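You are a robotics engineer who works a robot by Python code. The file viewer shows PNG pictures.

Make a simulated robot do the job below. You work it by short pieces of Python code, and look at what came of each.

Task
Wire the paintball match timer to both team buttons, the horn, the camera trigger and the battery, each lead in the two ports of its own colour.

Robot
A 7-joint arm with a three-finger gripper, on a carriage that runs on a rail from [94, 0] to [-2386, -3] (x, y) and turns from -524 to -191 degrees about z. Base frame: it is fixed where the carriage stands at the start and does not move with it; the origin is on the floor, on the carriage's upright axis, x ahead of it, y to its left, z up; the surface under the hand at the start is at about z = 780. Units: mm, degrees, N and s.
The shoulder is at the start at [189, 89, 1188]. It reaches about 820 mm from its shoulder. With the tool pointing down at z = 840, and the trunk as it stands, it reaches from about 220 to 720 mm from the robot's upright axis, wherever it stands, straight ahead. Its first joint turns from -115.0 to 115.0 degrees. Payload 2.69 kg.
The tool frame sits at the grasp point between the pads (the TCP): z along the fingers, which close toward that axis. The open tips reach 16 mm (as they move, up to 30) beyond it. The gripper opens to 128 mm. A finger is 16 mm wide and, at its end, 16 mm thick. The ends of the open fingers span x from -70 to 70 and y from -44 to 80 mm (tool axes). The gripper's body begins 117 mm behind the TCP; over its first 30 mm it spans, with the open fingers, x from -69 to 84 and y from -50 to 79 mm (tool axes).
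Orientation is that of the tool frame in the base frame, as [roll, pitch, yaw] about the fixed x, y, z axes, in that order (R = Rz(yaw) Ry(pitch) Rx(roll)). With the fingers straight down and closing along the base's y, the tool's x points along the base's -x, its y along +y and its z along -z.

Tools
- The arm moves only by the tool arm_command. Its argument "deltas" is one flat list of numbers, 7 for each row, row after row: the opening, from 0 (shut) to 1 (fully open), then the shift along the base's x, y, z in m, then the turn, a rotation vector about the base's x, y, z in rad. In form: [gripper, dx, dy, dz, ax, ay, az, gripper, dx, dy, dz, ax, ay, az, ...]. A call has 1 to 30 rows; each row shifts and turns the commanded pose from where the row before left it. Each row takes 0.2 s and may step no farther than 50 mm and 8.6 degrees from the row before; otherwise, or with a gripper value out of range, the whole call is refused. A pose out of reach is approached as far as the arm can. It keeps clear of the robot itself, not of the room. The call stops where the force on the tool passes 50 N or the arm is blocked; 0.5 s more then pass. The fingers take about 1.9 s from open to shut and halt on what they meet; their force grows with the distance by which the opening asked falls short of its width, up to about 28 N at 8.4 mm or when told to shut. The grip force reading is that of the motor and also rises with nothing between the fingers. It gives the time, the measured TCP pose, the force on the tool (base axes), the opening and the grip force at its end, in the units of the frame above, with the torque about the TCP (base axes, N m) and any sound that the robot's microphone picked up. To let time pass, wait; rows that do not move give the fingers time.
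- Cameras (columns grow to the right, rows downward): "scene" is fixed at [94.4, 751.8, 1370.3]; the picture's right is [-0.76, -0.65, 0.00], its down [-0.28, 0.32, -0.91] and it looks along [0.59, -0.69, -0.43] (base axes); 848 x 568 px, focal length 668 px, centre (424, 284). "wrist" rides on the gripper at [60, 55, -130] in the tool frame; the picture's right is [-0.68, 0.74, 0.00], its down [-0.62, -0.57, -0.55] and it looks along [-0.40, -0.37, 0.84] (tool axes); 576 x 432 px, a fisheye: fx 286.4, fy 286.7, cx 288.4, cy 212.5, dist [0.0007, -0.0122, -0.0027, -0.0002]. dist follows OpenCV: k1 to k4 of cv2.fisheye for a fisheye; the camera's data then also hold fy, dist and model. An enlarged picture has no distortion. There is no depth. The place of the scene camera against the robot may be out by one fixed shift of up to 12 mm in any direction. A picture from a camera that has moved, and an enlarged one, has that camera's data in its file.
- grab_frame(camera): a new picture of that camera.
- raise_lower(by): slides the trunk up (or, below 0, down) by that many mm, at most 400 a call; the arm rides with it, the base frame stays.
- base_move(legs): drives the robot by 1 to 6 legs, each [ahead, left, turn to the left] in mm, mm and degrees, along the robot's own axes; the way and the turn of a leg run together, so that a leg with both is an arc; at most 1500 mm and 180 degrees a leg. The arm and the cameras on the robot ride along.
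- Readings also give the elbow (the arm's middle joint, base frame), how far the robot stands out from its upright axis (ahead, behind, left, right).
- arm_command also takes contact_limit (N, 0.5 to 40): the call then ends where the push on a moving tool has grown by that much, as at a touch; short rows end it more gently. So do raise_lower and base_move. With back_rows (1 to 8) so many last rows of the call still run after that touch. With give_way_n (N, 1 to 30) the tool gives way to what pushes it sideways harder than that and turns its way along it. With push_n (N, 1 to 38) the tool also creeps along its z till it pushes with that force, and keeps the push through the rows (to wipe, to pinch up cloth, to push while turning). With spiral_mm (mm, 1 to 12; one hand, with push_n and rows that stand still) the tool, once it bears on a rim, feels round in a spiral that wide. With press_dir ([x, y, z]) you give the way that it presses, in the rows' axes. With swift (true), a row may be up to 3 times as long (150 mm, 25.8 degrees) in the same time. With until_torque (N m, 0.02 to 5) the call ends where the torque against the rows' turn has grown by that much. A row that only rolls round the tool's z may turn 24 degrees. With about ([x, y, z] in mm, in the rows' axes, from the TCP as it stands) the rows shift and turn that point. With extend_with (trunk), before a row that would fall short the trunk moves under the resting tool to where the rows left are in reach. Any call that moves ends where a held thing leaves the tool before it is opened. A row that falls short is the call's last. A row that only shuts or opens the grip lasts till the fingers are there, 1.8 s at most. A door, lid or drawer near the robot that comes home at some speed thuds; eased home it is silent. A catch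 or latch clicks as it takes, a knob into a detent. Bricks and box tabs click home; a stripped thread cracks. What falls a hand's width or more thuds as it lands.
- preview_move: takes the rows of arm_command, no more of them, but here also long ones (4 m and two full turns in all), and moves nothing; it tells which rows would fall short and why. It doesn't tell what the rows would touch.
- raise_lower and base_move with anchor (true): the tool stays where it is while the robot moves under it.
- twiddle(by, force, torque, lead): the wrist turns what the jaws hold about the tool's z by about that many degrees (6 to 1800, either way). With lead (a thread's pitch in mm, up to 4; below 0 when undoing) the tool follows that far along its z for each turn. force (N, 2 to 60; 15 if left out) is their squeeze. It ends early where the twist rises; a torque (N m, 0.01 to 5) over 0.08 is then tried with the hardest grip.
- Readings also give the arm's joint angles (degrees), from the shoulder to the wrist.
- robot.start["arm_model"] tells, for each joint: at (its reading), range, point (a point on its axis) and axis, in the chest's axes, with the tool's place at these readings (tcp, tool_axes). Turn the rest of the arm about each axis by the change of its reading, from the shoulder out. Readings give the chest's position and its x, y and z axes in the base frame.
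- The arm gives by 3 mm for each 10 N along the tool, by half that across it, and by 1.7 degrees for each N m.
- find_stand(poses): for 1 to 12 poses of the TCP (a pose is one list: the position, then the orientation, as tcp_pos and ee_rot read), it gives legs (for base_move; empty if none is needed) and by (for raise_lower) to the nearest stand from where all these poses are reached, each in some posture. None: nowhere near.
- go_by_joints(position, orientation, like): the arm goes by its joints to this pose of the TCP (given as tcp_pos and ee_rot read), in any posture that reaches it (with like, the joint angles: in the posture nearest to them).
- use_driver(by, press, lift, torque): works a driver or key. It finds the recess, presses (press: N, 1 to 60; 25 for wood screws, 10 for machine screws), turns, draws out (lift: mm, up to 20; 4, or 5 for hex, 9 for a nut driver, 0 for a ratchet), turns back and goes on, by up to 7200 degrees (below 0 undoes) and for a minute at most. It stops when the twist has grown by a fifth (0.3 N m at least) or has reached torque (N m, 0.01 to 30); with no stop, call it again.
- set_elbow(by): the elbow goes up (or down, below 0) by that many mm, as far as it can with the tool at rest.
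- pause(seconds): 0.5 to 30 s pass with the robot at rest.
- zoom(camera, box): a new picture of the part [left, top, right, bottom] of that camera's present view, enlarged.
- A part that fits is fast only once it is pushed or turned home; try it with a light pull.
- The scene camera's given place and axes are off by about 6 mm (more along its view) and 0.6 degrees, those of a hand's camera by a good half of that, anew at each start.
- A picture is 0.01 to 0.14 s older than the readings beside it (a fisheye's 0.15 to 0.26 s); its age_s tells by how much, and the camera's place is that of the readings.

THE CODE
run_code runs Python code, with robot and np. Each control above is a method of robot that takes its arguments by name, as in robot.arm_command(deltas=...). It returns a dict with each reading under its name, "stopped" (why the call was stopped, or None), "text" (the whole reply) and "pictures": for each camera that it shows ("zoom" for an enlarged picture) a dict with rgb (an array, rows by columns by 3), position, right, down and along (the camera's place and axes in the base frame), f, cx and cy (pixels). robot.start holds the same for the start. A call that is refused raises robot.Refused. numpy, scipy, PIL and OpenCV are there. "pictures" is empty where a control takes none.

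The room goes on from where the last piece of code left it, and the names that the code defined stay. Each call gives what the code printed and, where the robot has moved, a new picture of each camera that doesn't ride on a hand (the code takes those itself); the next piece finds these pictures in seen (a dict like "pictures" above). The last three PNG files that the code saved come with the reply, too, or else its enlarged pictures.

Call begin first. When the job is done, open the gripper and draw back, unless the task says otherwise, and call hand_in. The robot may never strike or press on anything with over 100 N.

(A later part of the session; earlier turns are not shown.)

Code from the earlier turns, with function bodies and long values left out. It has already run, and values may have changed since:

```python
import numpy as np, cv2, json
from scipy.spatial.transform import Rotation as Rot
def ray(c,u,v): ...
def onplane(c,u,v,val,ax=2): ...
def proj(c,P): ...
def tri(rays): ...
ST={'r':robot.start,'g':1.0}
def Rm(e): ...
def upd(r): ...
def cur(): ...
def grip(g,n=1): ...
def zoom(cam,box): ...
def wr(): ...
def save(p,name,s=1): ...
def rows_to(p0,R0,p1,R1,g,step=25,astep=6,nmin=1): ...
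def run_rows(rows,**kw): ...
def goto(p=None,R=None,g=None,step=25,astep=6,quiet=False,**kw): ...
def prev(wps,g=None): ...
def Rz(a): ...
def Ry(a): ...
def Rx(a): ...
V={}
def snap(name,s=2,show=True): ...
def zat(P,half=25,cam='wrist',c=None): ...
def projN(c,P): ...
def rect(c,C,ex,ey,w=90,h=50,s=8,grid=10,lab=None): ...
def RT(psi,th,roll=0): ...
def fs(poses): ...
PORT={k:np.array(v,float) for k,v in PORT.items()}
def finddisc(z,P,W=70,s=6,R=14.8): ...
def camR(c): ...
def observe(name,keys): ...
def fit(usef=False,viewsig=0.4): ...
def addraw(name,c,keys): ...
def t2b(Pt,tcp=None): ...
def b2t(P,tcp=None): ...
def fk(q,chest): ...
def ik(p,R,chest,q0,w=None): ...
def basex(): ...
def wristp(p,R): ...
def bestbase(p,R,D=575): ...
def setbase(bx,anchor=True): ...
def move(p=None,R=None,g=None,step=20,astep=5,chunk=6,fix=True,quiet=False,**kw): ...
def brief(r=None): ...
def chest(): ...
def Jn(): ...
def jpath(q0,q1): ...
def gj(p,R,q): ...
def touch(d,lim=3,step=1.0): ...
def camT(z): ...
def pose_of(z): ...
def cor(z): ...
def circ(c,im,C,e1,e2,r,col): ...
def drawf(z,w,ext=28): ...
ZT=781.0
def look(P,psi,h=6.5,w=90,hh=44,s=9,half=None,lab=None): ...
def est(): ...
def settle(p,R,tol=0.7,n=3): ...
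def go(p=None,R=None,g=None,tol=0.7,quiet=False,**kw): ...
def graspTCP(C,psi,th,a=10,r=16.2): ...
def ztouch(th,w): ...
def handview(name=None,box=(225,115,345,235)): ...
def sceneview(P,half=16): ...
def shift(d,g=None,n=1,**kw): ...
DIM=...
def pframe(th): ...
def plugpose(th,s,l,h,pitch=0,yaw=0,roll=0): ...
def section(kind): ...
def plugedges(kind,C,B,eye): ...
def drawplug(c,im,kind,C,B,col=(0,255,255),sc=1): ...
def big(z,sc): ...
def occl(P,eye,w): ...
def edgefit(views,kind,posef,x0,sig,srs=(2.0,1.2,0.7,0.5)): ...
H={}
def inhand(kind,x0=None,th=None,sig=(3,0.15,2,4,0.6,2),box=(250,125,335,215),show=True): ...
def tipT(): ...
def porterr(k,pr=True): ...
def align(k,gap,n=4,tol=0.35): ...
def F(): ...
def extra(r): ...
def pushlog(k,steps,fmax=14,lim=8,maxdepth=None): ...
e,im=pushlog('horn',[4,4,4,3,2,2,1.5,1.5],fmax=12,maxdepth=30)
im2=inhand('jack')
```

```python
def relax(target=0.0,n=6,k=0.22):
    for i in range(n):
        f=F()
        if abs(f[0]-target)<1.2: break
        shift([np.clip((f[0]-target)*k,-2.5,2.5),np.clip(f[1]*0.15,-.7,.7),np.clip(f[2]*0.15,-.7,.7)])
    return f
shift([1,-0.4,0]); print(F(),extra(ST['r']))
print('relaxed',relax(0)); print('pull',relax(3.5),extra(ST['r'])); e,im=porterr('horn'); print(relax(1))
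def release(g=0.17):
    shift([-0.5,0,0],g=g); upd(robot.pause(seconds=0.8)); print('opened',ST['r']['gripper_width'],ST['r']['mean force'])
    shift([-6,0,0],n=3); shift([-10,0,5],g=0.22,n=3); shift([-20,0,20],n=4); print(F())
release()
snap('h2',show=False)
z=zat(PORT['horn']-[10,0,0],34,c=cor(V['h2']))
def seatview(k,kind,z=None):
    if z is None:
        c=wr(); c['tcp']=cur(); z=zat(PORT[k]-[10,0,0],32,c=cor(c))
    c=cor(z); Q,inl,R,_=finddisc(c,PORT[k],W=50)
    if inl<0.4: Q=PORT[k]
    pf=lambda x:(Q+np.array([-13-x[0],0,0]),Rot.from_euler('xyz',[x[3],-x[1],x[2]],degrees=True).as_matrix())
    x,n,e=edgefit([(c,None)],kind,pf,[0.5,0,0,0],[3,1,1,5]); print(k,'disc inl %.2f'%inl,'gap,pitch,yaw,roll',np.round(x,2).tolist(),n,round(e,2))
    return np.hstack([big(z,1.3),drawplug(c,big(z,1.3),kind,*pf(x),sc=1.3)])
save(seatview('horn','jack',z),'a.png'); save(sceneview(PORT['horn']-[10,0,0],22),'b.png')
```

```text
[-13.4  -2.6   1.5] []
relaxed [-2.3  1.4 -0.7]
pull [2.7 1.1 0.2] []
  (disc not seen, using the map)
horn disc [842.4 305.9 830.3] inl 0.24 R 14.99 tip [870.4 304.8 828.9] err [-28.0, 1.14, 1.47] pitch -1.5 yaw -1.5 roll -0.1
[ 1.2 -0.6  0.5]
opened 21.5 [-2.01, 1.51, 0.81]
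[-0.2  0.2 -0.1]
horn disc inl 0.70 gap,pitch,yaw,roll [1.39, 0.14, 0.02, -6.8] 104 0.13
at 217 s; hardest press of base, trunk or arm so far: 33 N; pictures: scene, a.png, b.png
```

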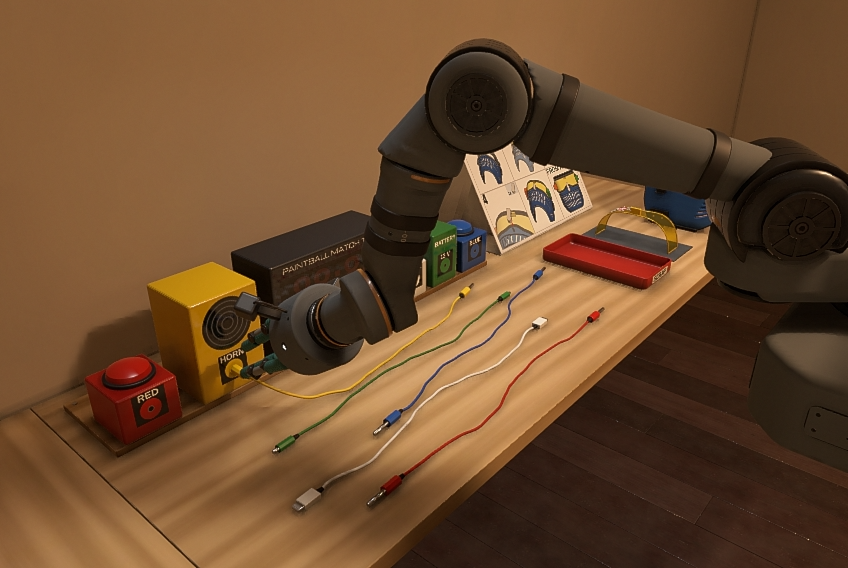

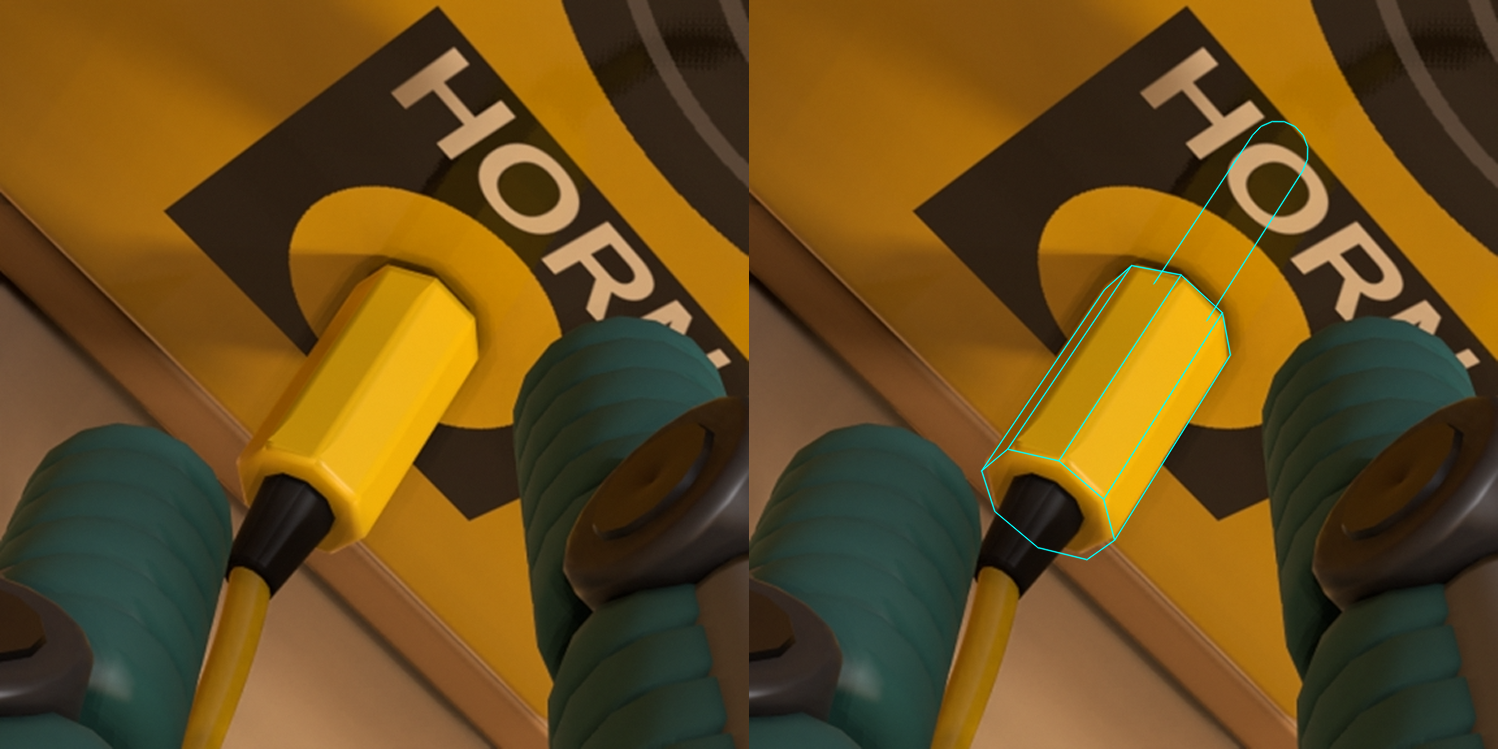

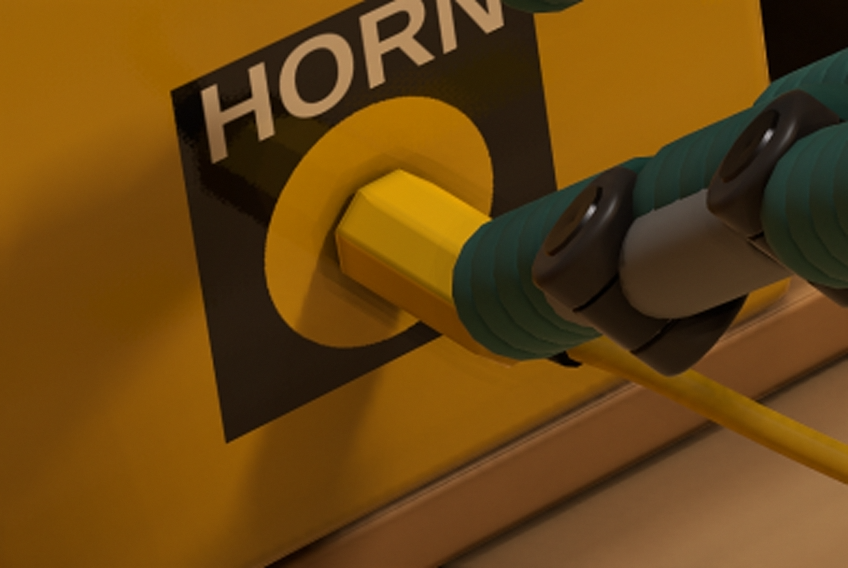

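```python
def regripTCP(k,th,gap=1.0,a=11,r=15.8,dz=-0.5):
    t=np.radians(th); T=PORT[k]+[-gap-26+a,0,dz]
    return T+np.array([-28*np.sin(t)+r/2*np.cos(t),0,28*np.cos(t)+r/2*np.sin(t)])
th=68; G=regripTCP('horn',th,1.3); print(G)
go(G+[-25,0,12],RT(0,th),g=0.19,step=10,astep=4)
go(G+[-1,0,0],RT(0,th),step=5)
z=handview(); 
grip(0,2); print(F(),ST['r']['gripper_width'])
t=np.radians(th)
im=inhand('jack',[28*np.sin(t)-7.9*np.cos(t)+3,0,-28*np.cos(t)-7.9*np.sin(t)+0.5,0,0,0],th)
e,_=porterr('horn')
e,im2=pushlog('horn',[2,1.5,1.5,1.5,1,1],fmax=17)
save(np.hstack([big(z,1.3),im]),'a.png'); save(im2,'c.png'); save(sceneview(PORT['horn']-[10,0,0],22),'b.png')
```

```text
[803.1 305.9 847.6]
t 219.8 pos [778.6, 306.3, 859.6] rot [112.3, 0.2, 90.1] F [0.04, -0.38, 0.29] w 23.9 gf 0.2 J [-42, 8, 77, 94, 56, -72, 104] bx 47
t 224.8 pos [802.1, 306.7, 847.6] rot [112.2, 0.2, 90.0] F [-0.3, 0.14, 0.2] w 24.5 gf 0.1 J [-41, 8, 81, 86, 55, -67, 100] bx 47
[-0.3  0.1 -1.2] 15.9
in hand s,l,h,pitch,yaw,roll [26.77, -0.01, -17.43, 0.31, -0.12, -0.36] 61 0.06
  (disc not seen, using the map)
horn disc [842.4 305.9 830.3] inl 0.28 R 14.45 tip [871.1 306.4 829.4] err [-28.69, -0.46, 0.91] pitch 0.1 yaw -0.1 roll -0.5
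  (disc not seen, using the map)
depth 29.0 dyz [-0.8  1. ] F [-5.7 -0.8  0.1] T [-0.02, 0.04, -0.04] []
  (disc not seen, using the map)
depth 29.0 dyz [-0.7  0.9] F [-8.5 -1.3  0.6] T [-0.03, 0.1, -0.08] []
  (disc not seen, using the map)
depth 30.0 dyz [-0.4  0.5] F [-9.  -1.2  0.5] T [-0.03, 0.08, -0.05] []
  (disc not seen, using the map)
depth 30.1 dyz [-0.4  0.5] F [-11.5  -1.4   0.8] T [0.0, 0.1, -0.07] []
  (disc not seen, using the map)
depth 30.1 dyz [-0.4  0.6] F [-12.4  -1.2   1.4] T [-0.03, 0.15, -0.07] []
  (disc not seen, using the map)
depth 30.1 dyz [-0.6  1.3] F [-16.1  -2.5   0.2] T [-0.04, 0.21, -0.09] []
at 245 s; hardest press of base, trunk or arm so far: 33 N; pictures: scene, a.png, c.png, b.png
```

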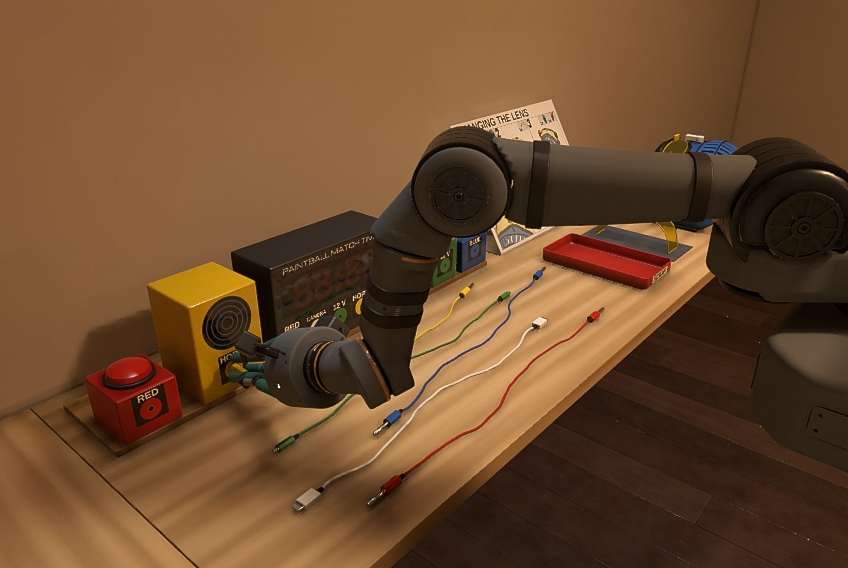

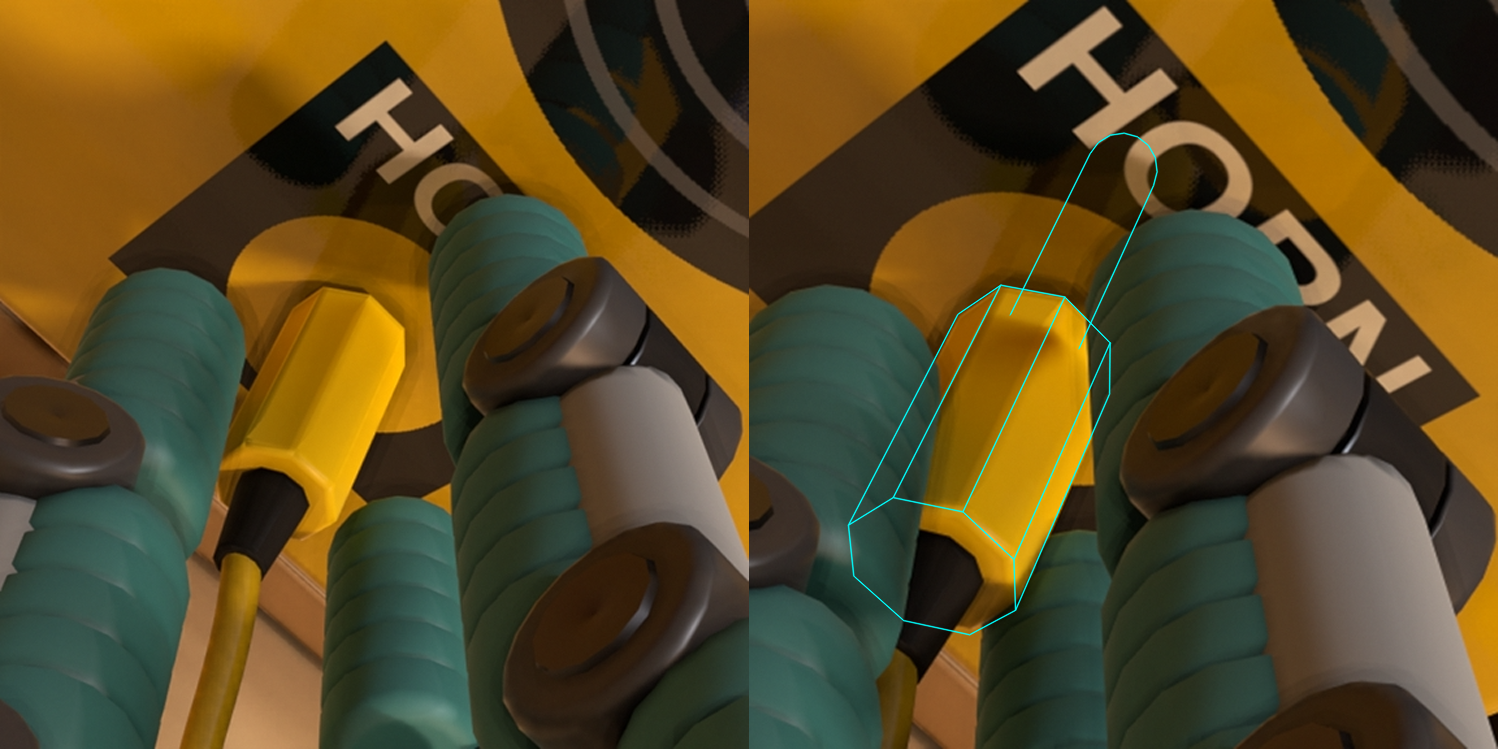

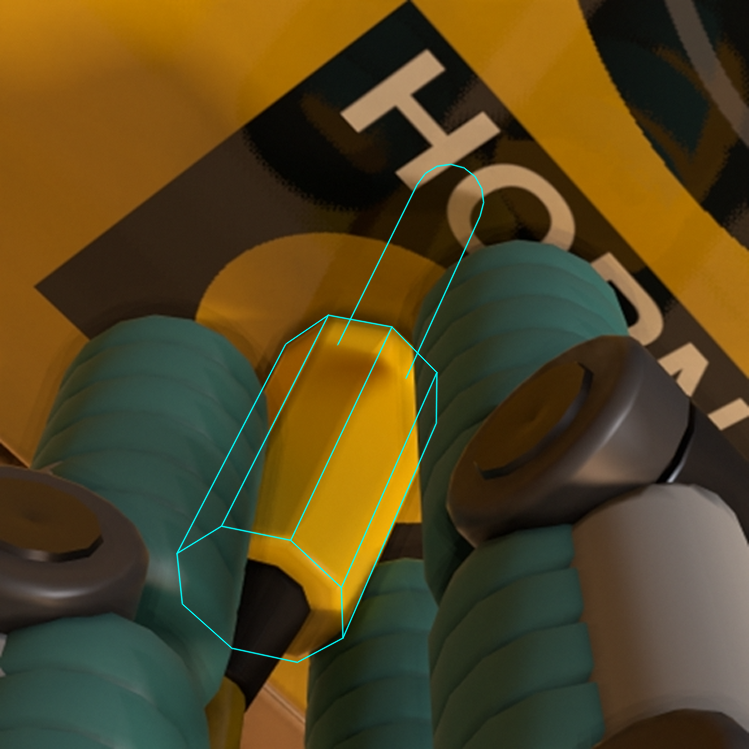

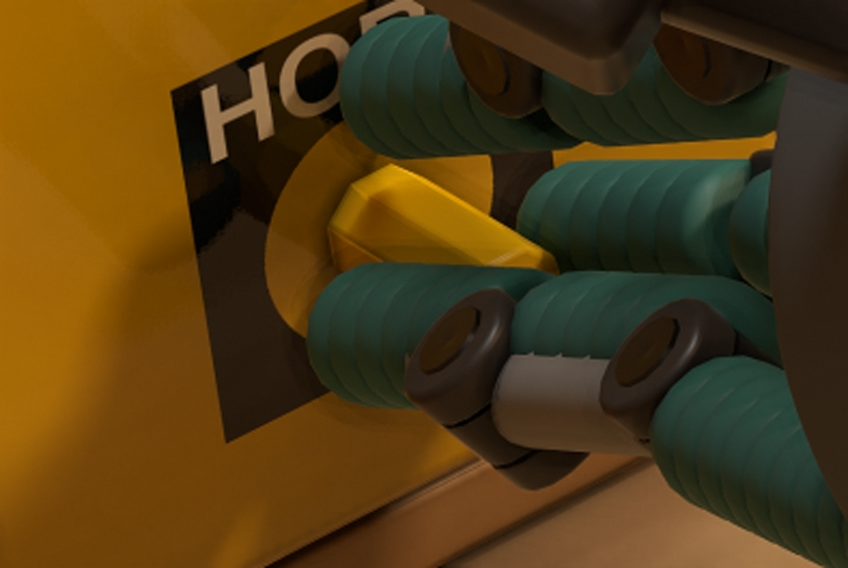

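```python
print(relax(-1)); release()
save(seatview('horn','jack'),'a.png')
move([740,300,900],RT(0,60),fix=False)
setbase(0,anchor=False)
move([700,50,900],RT(0,58),fix=False)
c=snap('y3')
```

```text
[-1.8  0.7 -0.5]
opened 21.4 [-0.22, 0.21, -0.16]
[-0.   0.2  0.2]
horn disc inl 0.86 gap,pitch,yaw,roll [0.21, 0.01, -0.06, -2.97] 98 0.11
t 259.0 pos [739.7, 300.5, 900.7] rot [119.7, -0.2, 90.1] F [1.0, 0.0, 0.2] w 28.4 gf 0.0 J [-43, 8, 62, 110, 55, -64, 102] bx 47
t 264.5 pos [699.1, 51.1, 899.9] rot [121.8, 0.3, 90.0] F [-0.2, 0.6, -0.5] w 28.4 gf 0.1 J [-19, 18, 58, 133, 24, -82, 114] bx 0
at 264 s; hardest press of base, trunk or arm so far: 33 N; pictures: scene, a.png, y3.png
```

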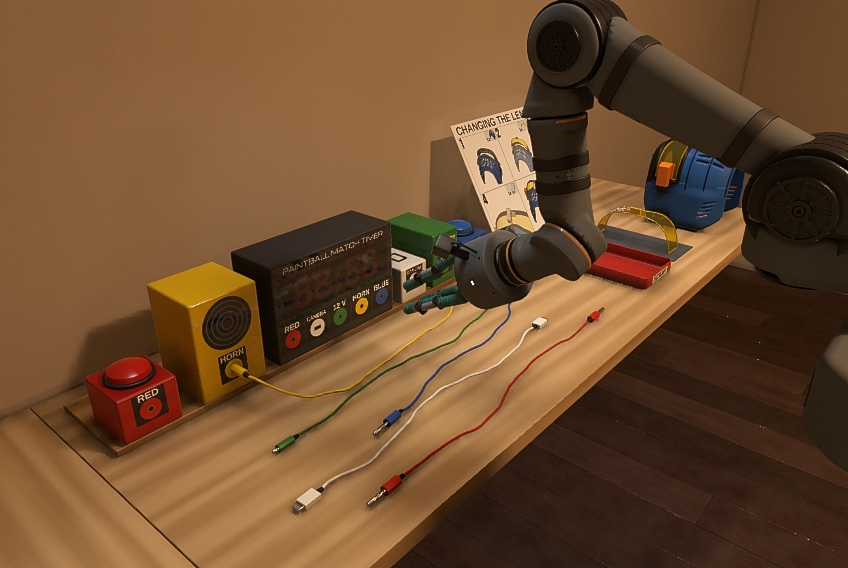

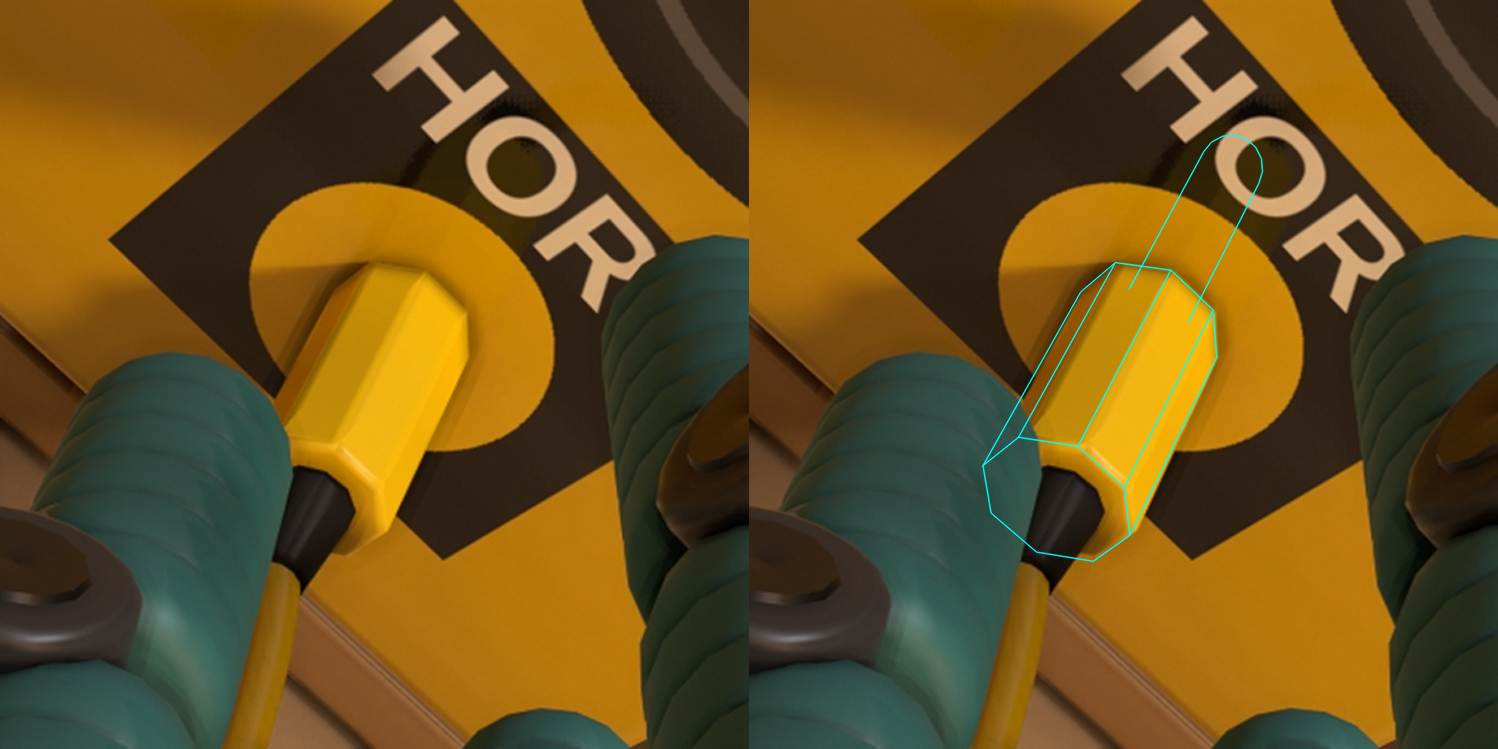

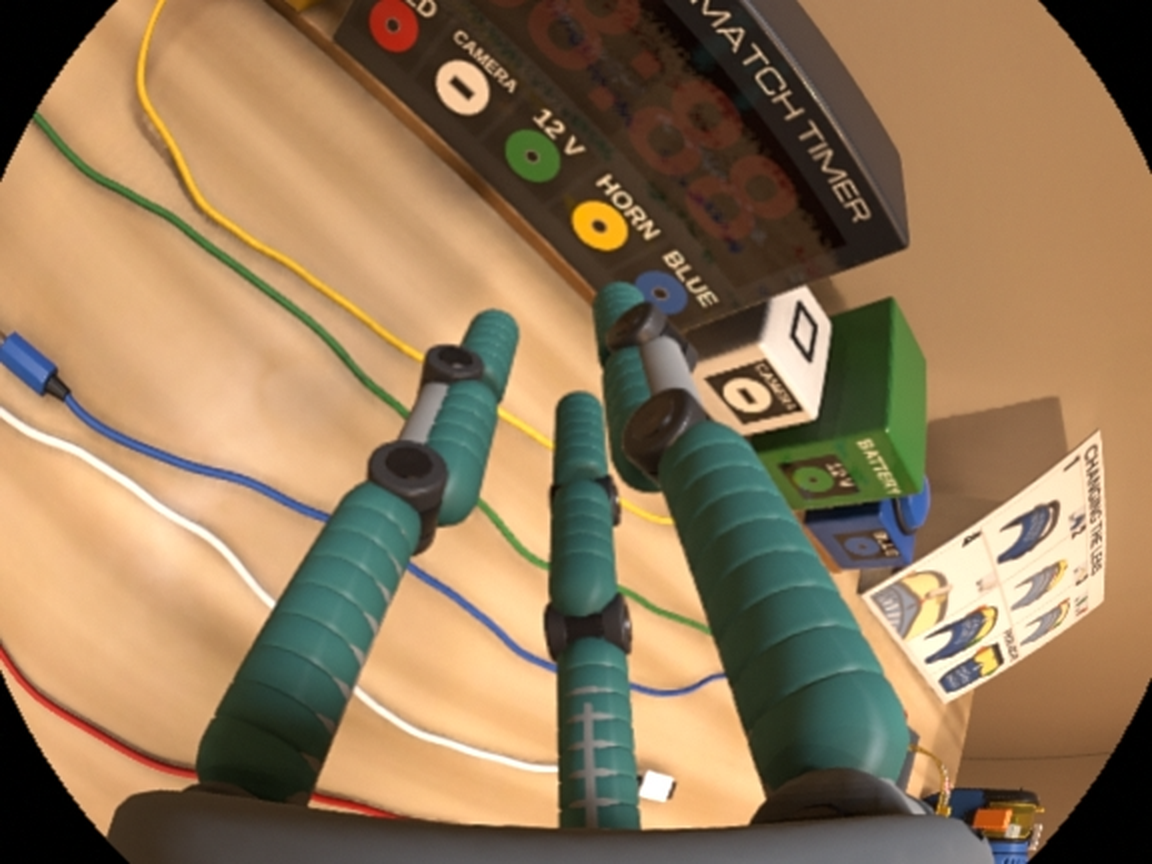

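```python
move([690,-100,890],RT(-35,52),g=0.6,fix=False); upd(robot.pause(seconds=0.6))
c=snap('y4',show=False)
def topmap(c,C,w=400,h=300,s=3,z=786,grid=50): return rect(cor(c),[C[0],C[1],z],[0,-1,0],[-1,0,0],w,h,s,grid)
save(topmap(c,[700,-200]),'a.png')
save(rect(cor(V['y3']),[842.6,-100,880],[0,-1,0],[0,0,-1],400,200,3,20),'b.png')
```

```text
t 267.0 pos [687.6, -100.7, 893.0] rot [128.3, -0.4, 54.8] F [-0.1, 0.9, -0.3] w 77.4 gf 0.0 J [-18, 22, 55, 123, 47, -59, 105] bx 0
at 268 s; hardest press of base, trunk or arm so far: 33 N; pictures: scene, a.png, b.png
```

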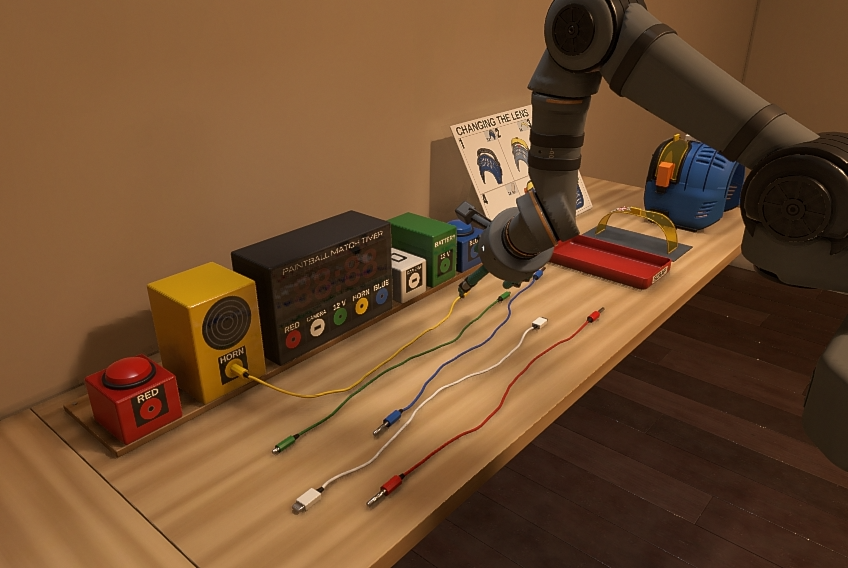

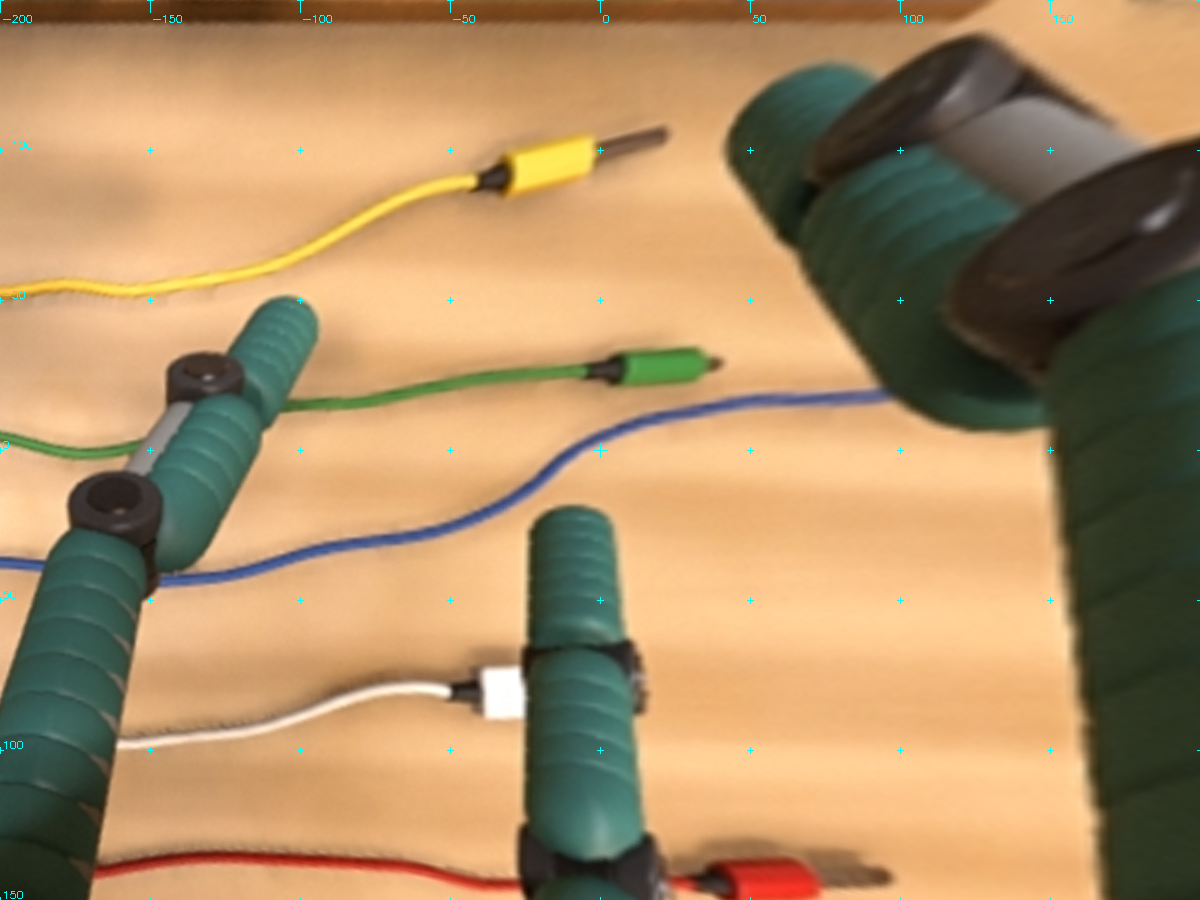

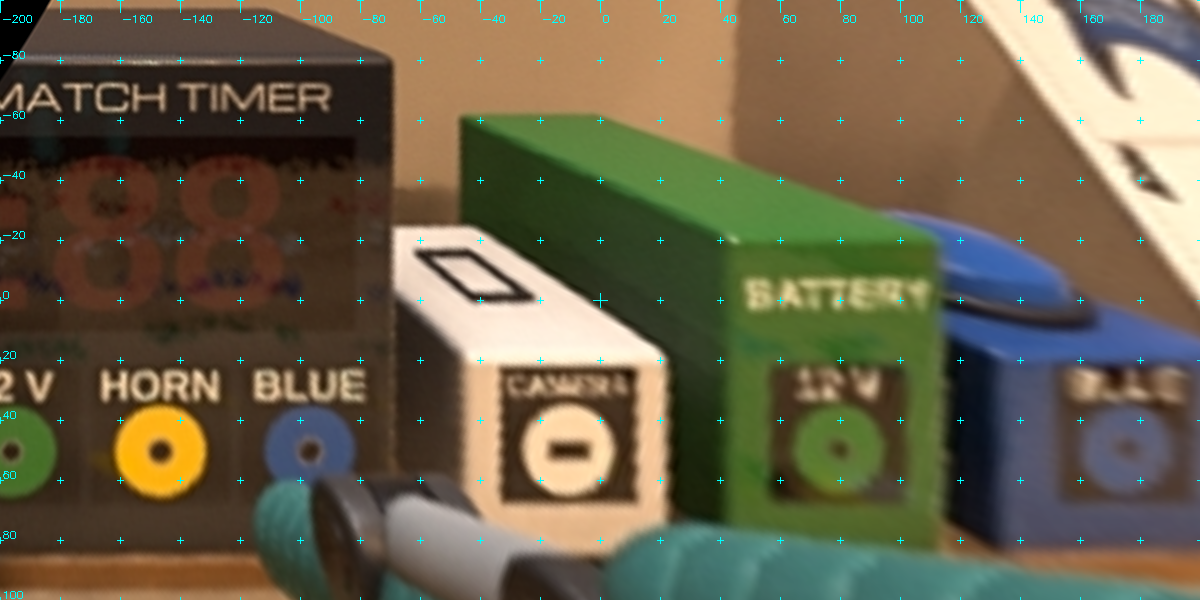

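```python
def tablefit(kind,C,psi,z=None,roll=0,sig=(3,3,0.15,4,0.3,6),extra_views=(),occ=True):
    h=(DIM[kind].get('H') or DIM[kind]['W'])/2
    if z is None:
        c=wr(); c['tcp']=cur(); P=np.array([C[0],C[1],ZT+h])+Rz(psi).apply([8,0,0]); d=np.linalg.norm(P-c['position']); z=zat(P,max(25,286*42/d),c=cor(c))
    c=cor(z); pose=pose_of(z); w=ST['r']['gripper_width']
    oc=(lambda P,e:occl(b2t(P,pose),b2t(e,pose),w)) if occ else None
    pf=lambda x:(np.array([x[0],x[1],ZT+x[2]]),Rot.from_euler('xyz',[x[5],-x[4],x[3]],degrees=True).as_matrix())
    x,n,e=edgefit([(c,oc)]+list(extra_views),kind,pf,[C[0],C[1],h,psi,0,roll],sig,srs=(3,2,1.2,0.8,0.6))
    print('on table x,y,h,psi,pitch,roll',np.round(x,1).tolist(),n,round(e,2))
    return x,drawplug(c,big(z,1.3),kind,*pf(x),sc=1.3)
xt,im=tablefit('jack',[795,-182],-75); save(im,'a.png')
for th in (44,50):
    G=graspTCP(xt[:2],xt[3],th,10)+[0,0,ztouch(th,24)]
    print(G,ik(G,RT(xt[3],th),np.array([90,0,1160.]),Jn()))
```

```text
on table x,y,h,psi,pitch,roll [793.1, -179.6, 6.5, -76.4, 0.0, 1.8] 127 0.11
[ 789.2 -163.5  813. ] (array([-12.7,  13.9,  76.4,  71.7, 122.9, -52.8,  57.8]), np.float64(0.004528357695985204))
[ 788.6 -160.9  812.2] (array([-14.2,  13. ,  79.8,  70. , 119.3, -58.8,  66.2]), np.float64(0.00481716412459726))
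at 268 s; hardest press of base, trunk or arm so far: 33 N; pictures: a.png
```

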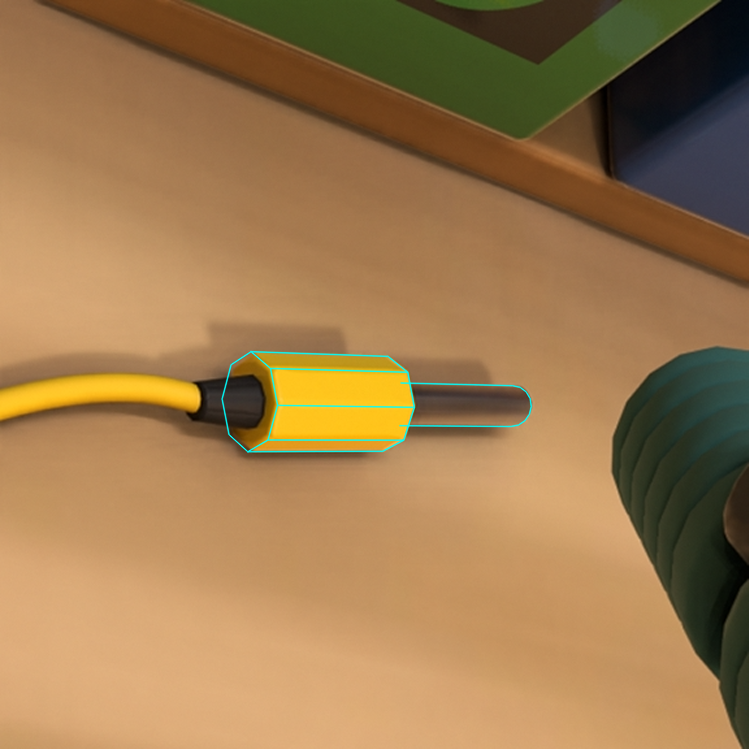

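```python
grip(0.2,2)
move([650,-150,880],RT(-50,46),fix=False)
setbase(90,anchor=False)
th=44; psi=xt[3]
go([745,-165,845],RT(psi,th))
save(zoom('scene',[330,130,600,320]),'a.png'); snap('y5')
```

```text
t 270.0 pos [650.8, -149.2, 878.5] rot [134.1, -0.1, 39.9] F [-0.1, -0.6, 0.5] w 25.7 gf 0.1 J [-16, 23, 54, 120, 60, -48, 97] bx 0
t 276.5 pos [744.4, -163.8, 844.7] rot [136.1, 0.0, 13.7] F [-0.22, -0.15, 0.04] w 25.7 gf 0.0 J [-16, 19, 66, 91, 111, -49, 69] bx 88
at 277 s; hardest press of base, trunk or arm so far: 33 N; pictures: scene, a.png, y5.png
```

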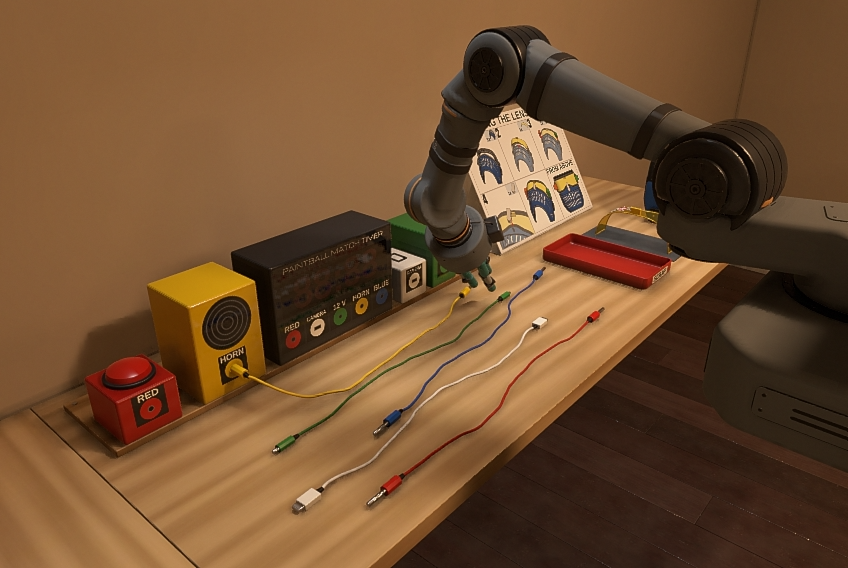

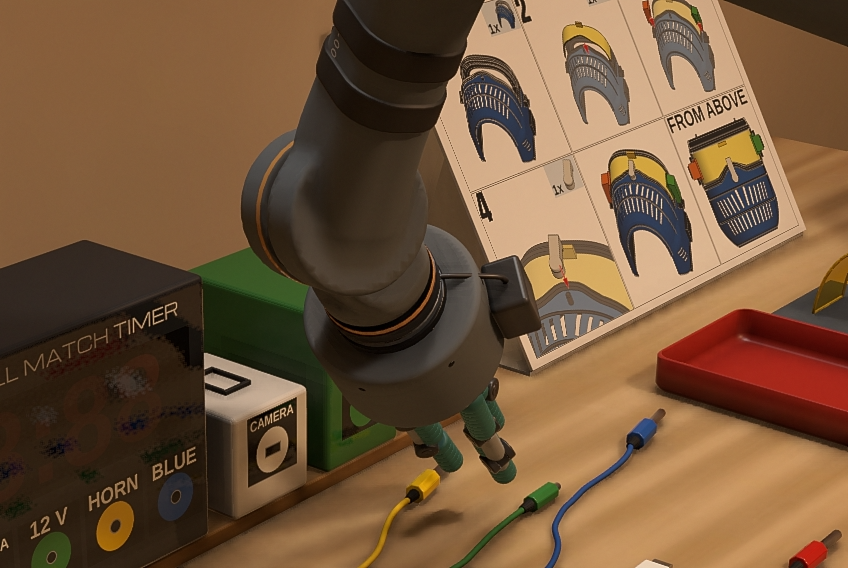

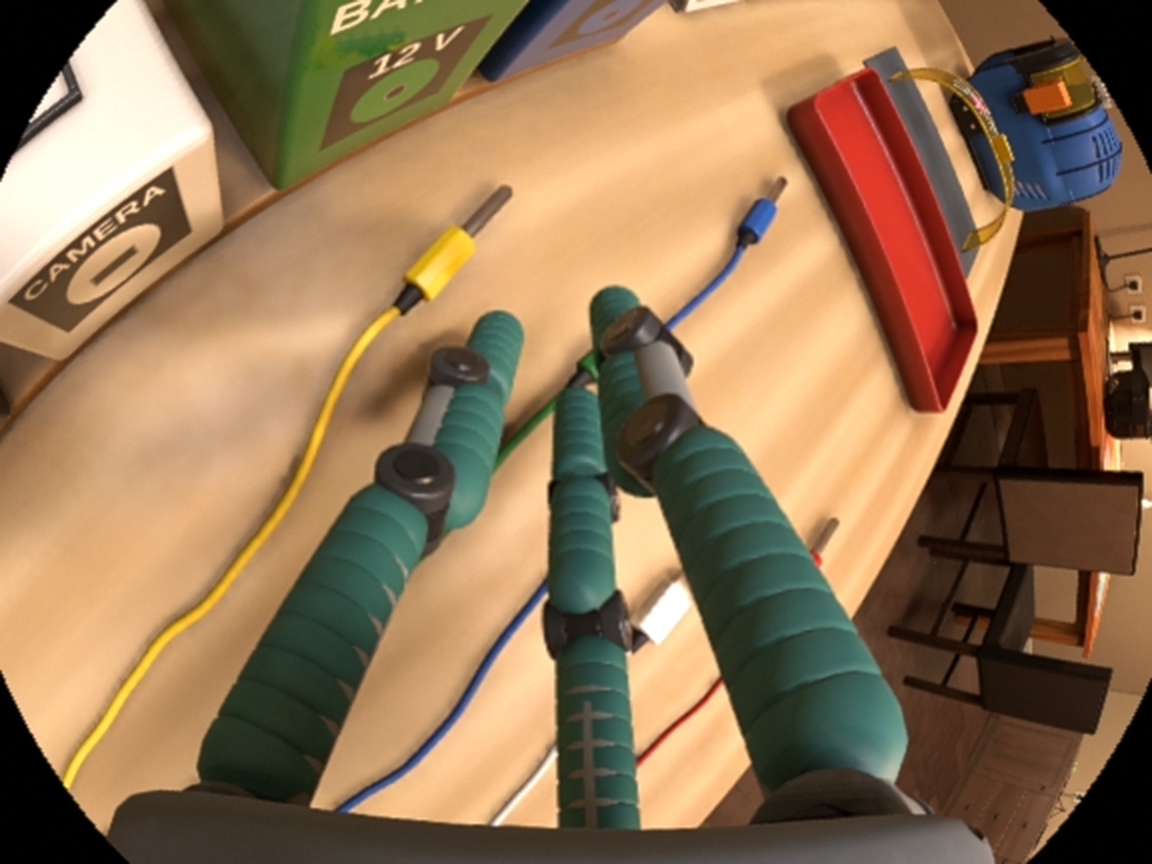

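```python
xt,im=tablefit('jack',xt[:2],xt[3]); psi=xt[3]
G=graspTCP(xt[:2],psi,th,10); zt=ztouch(th,25.6)
move(G+[0,0,zt+16],RT(psi,th),fix=False,step=4,chunk=30,contact_limit=5); settle(G+[0,0,zt+16],RT(psi,th))
xt,im=tablefit('jack',xt[:2],xt[3]); psi=xt[3]; G=graspTCP(xt[:2],psi,th,10)
move(G+[0,0,zt+3],RT(psi,th),fix=False,step=2,chunk=30,contact_limit=5); settle(G+[0,0,zt+3],RT(psi,th)); brief()
def straddle(kind,th,h=None):
    t=np.radians(th); p,R=est(); hh=(DIM[kind].get('H') or DIM[kind]['W'])/2
    f,l,u=pframe(th); B=np.array([f,l,u]).T; x0=B.T@b2t([xt[0],xt[1],ZT+hh],(p,R))
    im=inhand(kind,[*x0,0,0,0],th,sig=(3,2,0.3,0.5,3,5),box=(240,120,340,230)); return im
im2=straddle('jack',th)
save(np.hstack([im,im2]),'a.png')
```

```text
on table x,y,h,psi,pitch,roll [794.0, -179.7, 6.5, -76.0, 0.0, -5.5] 126 0.05
t 279.5 pos [788.1, -165.6, 829.5] rot [136.1, 0.0, 13.9] F [0.1, -0.1, -0.3] w 25.7 gf 0.1 J [-13, 14, 74, 74, 123, -53, 56] bx 88
on table x,y,h,psi,pitch,roll [794.5, -179.7, 6.5, -76.3, 0.0, 1.0] 89 0.02
t 285.1 pos [790.7, -162.5, 815.2] rot [136.1, 0.1, 13.4] F [-0.2, 0.4, -0.6] w 25.7 gf 0.0 J [-13, 14, 77, 71, 124, -53, 57] bx 88
t 288.9 pos [789.4, -163.3, 816.3] rot [135.7, 0.0, 13.8] F [0.37, 0.01, 0.13] w 25.7 gf 0.0 J [-13, 14, 76, 72, 123, -53, 58] bx 88
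in hand s,l,h,pitch,yaw,roll [16.34, -0.03, -29.35, -0.01, -0.04, 0.31] 96 0.03
at 289 s; hardest press of base, trunk or arm so far: 33 N; pictures: scene, a.png
```

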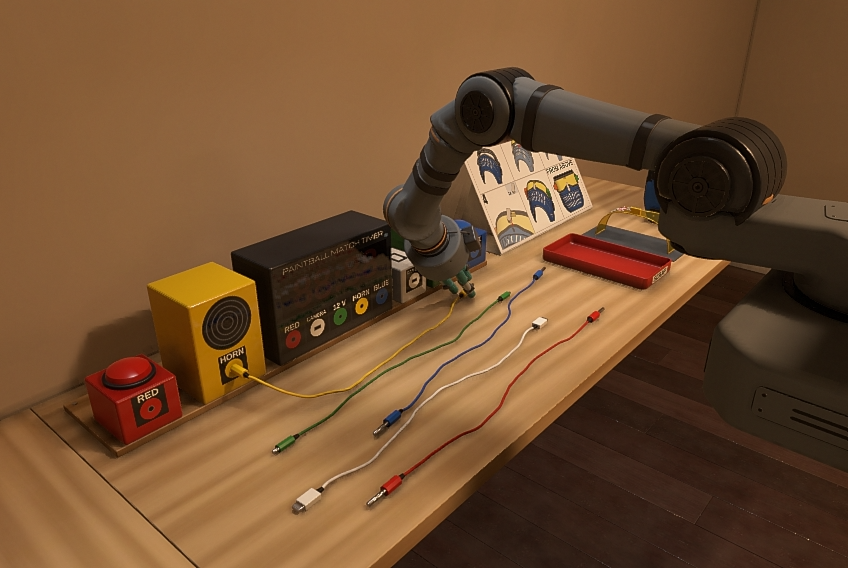

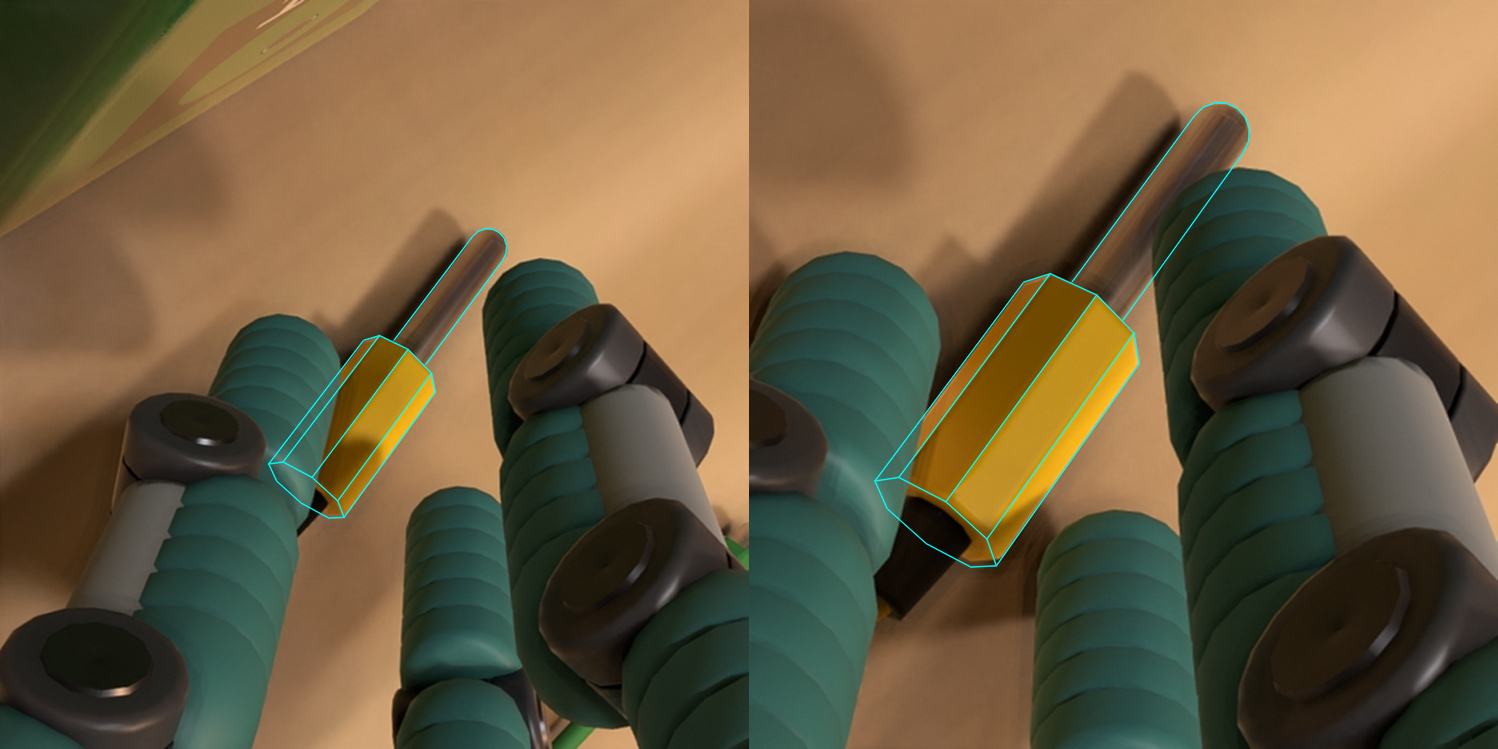

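```python
def pinch(kind,th,gpre=0.16,dz=-0.8):
    r=touch([0,0,-7],2.5,0.6); print('touch',r['stopped'] is not None,r['tcp_pos'],r['ft_force'])
    shift([0,0,dz],g=gpre,n=2); print(F(),ST['r']['gripper_width'])
    grip(0.0,2); print(F(),ST['r']['gripper_width'],ST['r']['grip_force'])
    hh=(DIM[kind].get('H') or DIM[kind]['W'])/2
    h=ZT+hh-est()[0][2]
    shift([0,0,15],n=4); F(); print('w',ST['r']['gripper_width'])
    return inhand(kind,[H['x'][0],0,h,0,0,0],th)
im=pinch('jack',th)
move([730,-130,855],RT(-65,th),fix=False,step=10,astep=4)
move([730,-30,862],RT(-30,th),fix=False,step=10,astep=4)
setbase(20,anchor=False)
move([700,46,860],RT(0,th),fix=False,step=10,astep=4)
setbase(-20,anchor=False)
go([760,46,857],RT(0,th),step=10,astep=4)
im2=inhand('jack'); save(np.hstack([im,im2]),'a.png'); snap('h3')
```

```text
touch True [790.3, -165.0, 814.9] [-0.5, 0.0, 0.7]
[ 0.1 -0.   0.3] 20.5
[ 0.4  0.1 -0.2] 15.7 27.9
w 15.7
in hand s,l,h,pitch,yaw,roll [16.73, -0.02, -26.13, -0.08, -0.29, -0.44] 68 0.04
t 303.8 pos [731.9, -130.7, 853.9] rot [135.7, 0.3, 24.7] F [-0.6, -0.4, 0.7] w 15.7 gf 27.9 J [-20, 21, 60, 107, 90, -47, 84] bx 88
t 307.0 pos [729.1, -28.8, 863.3] rot [136.2, -0.3, 60.2] F [-0.3, -1.0, -0.4] w 15.7 gf 27.8 J [-23, 21, 54, 131, 44, -56, 109] bx 88
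t 311.3 pos [700.0, 45.8, 859.5] rot [136.3, 0.2, 89.9] F [0.6, 0.5, 0.1] w 15.7 gf 28.2 J [-16, 15, 55, 129, 16, -56, 105] bx 22
t 316.2 pos [759.7, 44.8, 856.4] rot [136.2, 0.2, 89.8] F [0.22, 0.15, -0.22] w 15.7 gf 27.9 J [-13, 10, 61, 102, 12, -31, 96] bx -17
in hand s,l,h,pitch,yaw,roll [16.83, -0.05, -26.2, -0.31, -1.1, -0.33] 65 0.1
at 318 s; hardest press of base, trunk or arm so far: 33 N; pictures: scene, a.png, h3.png
```

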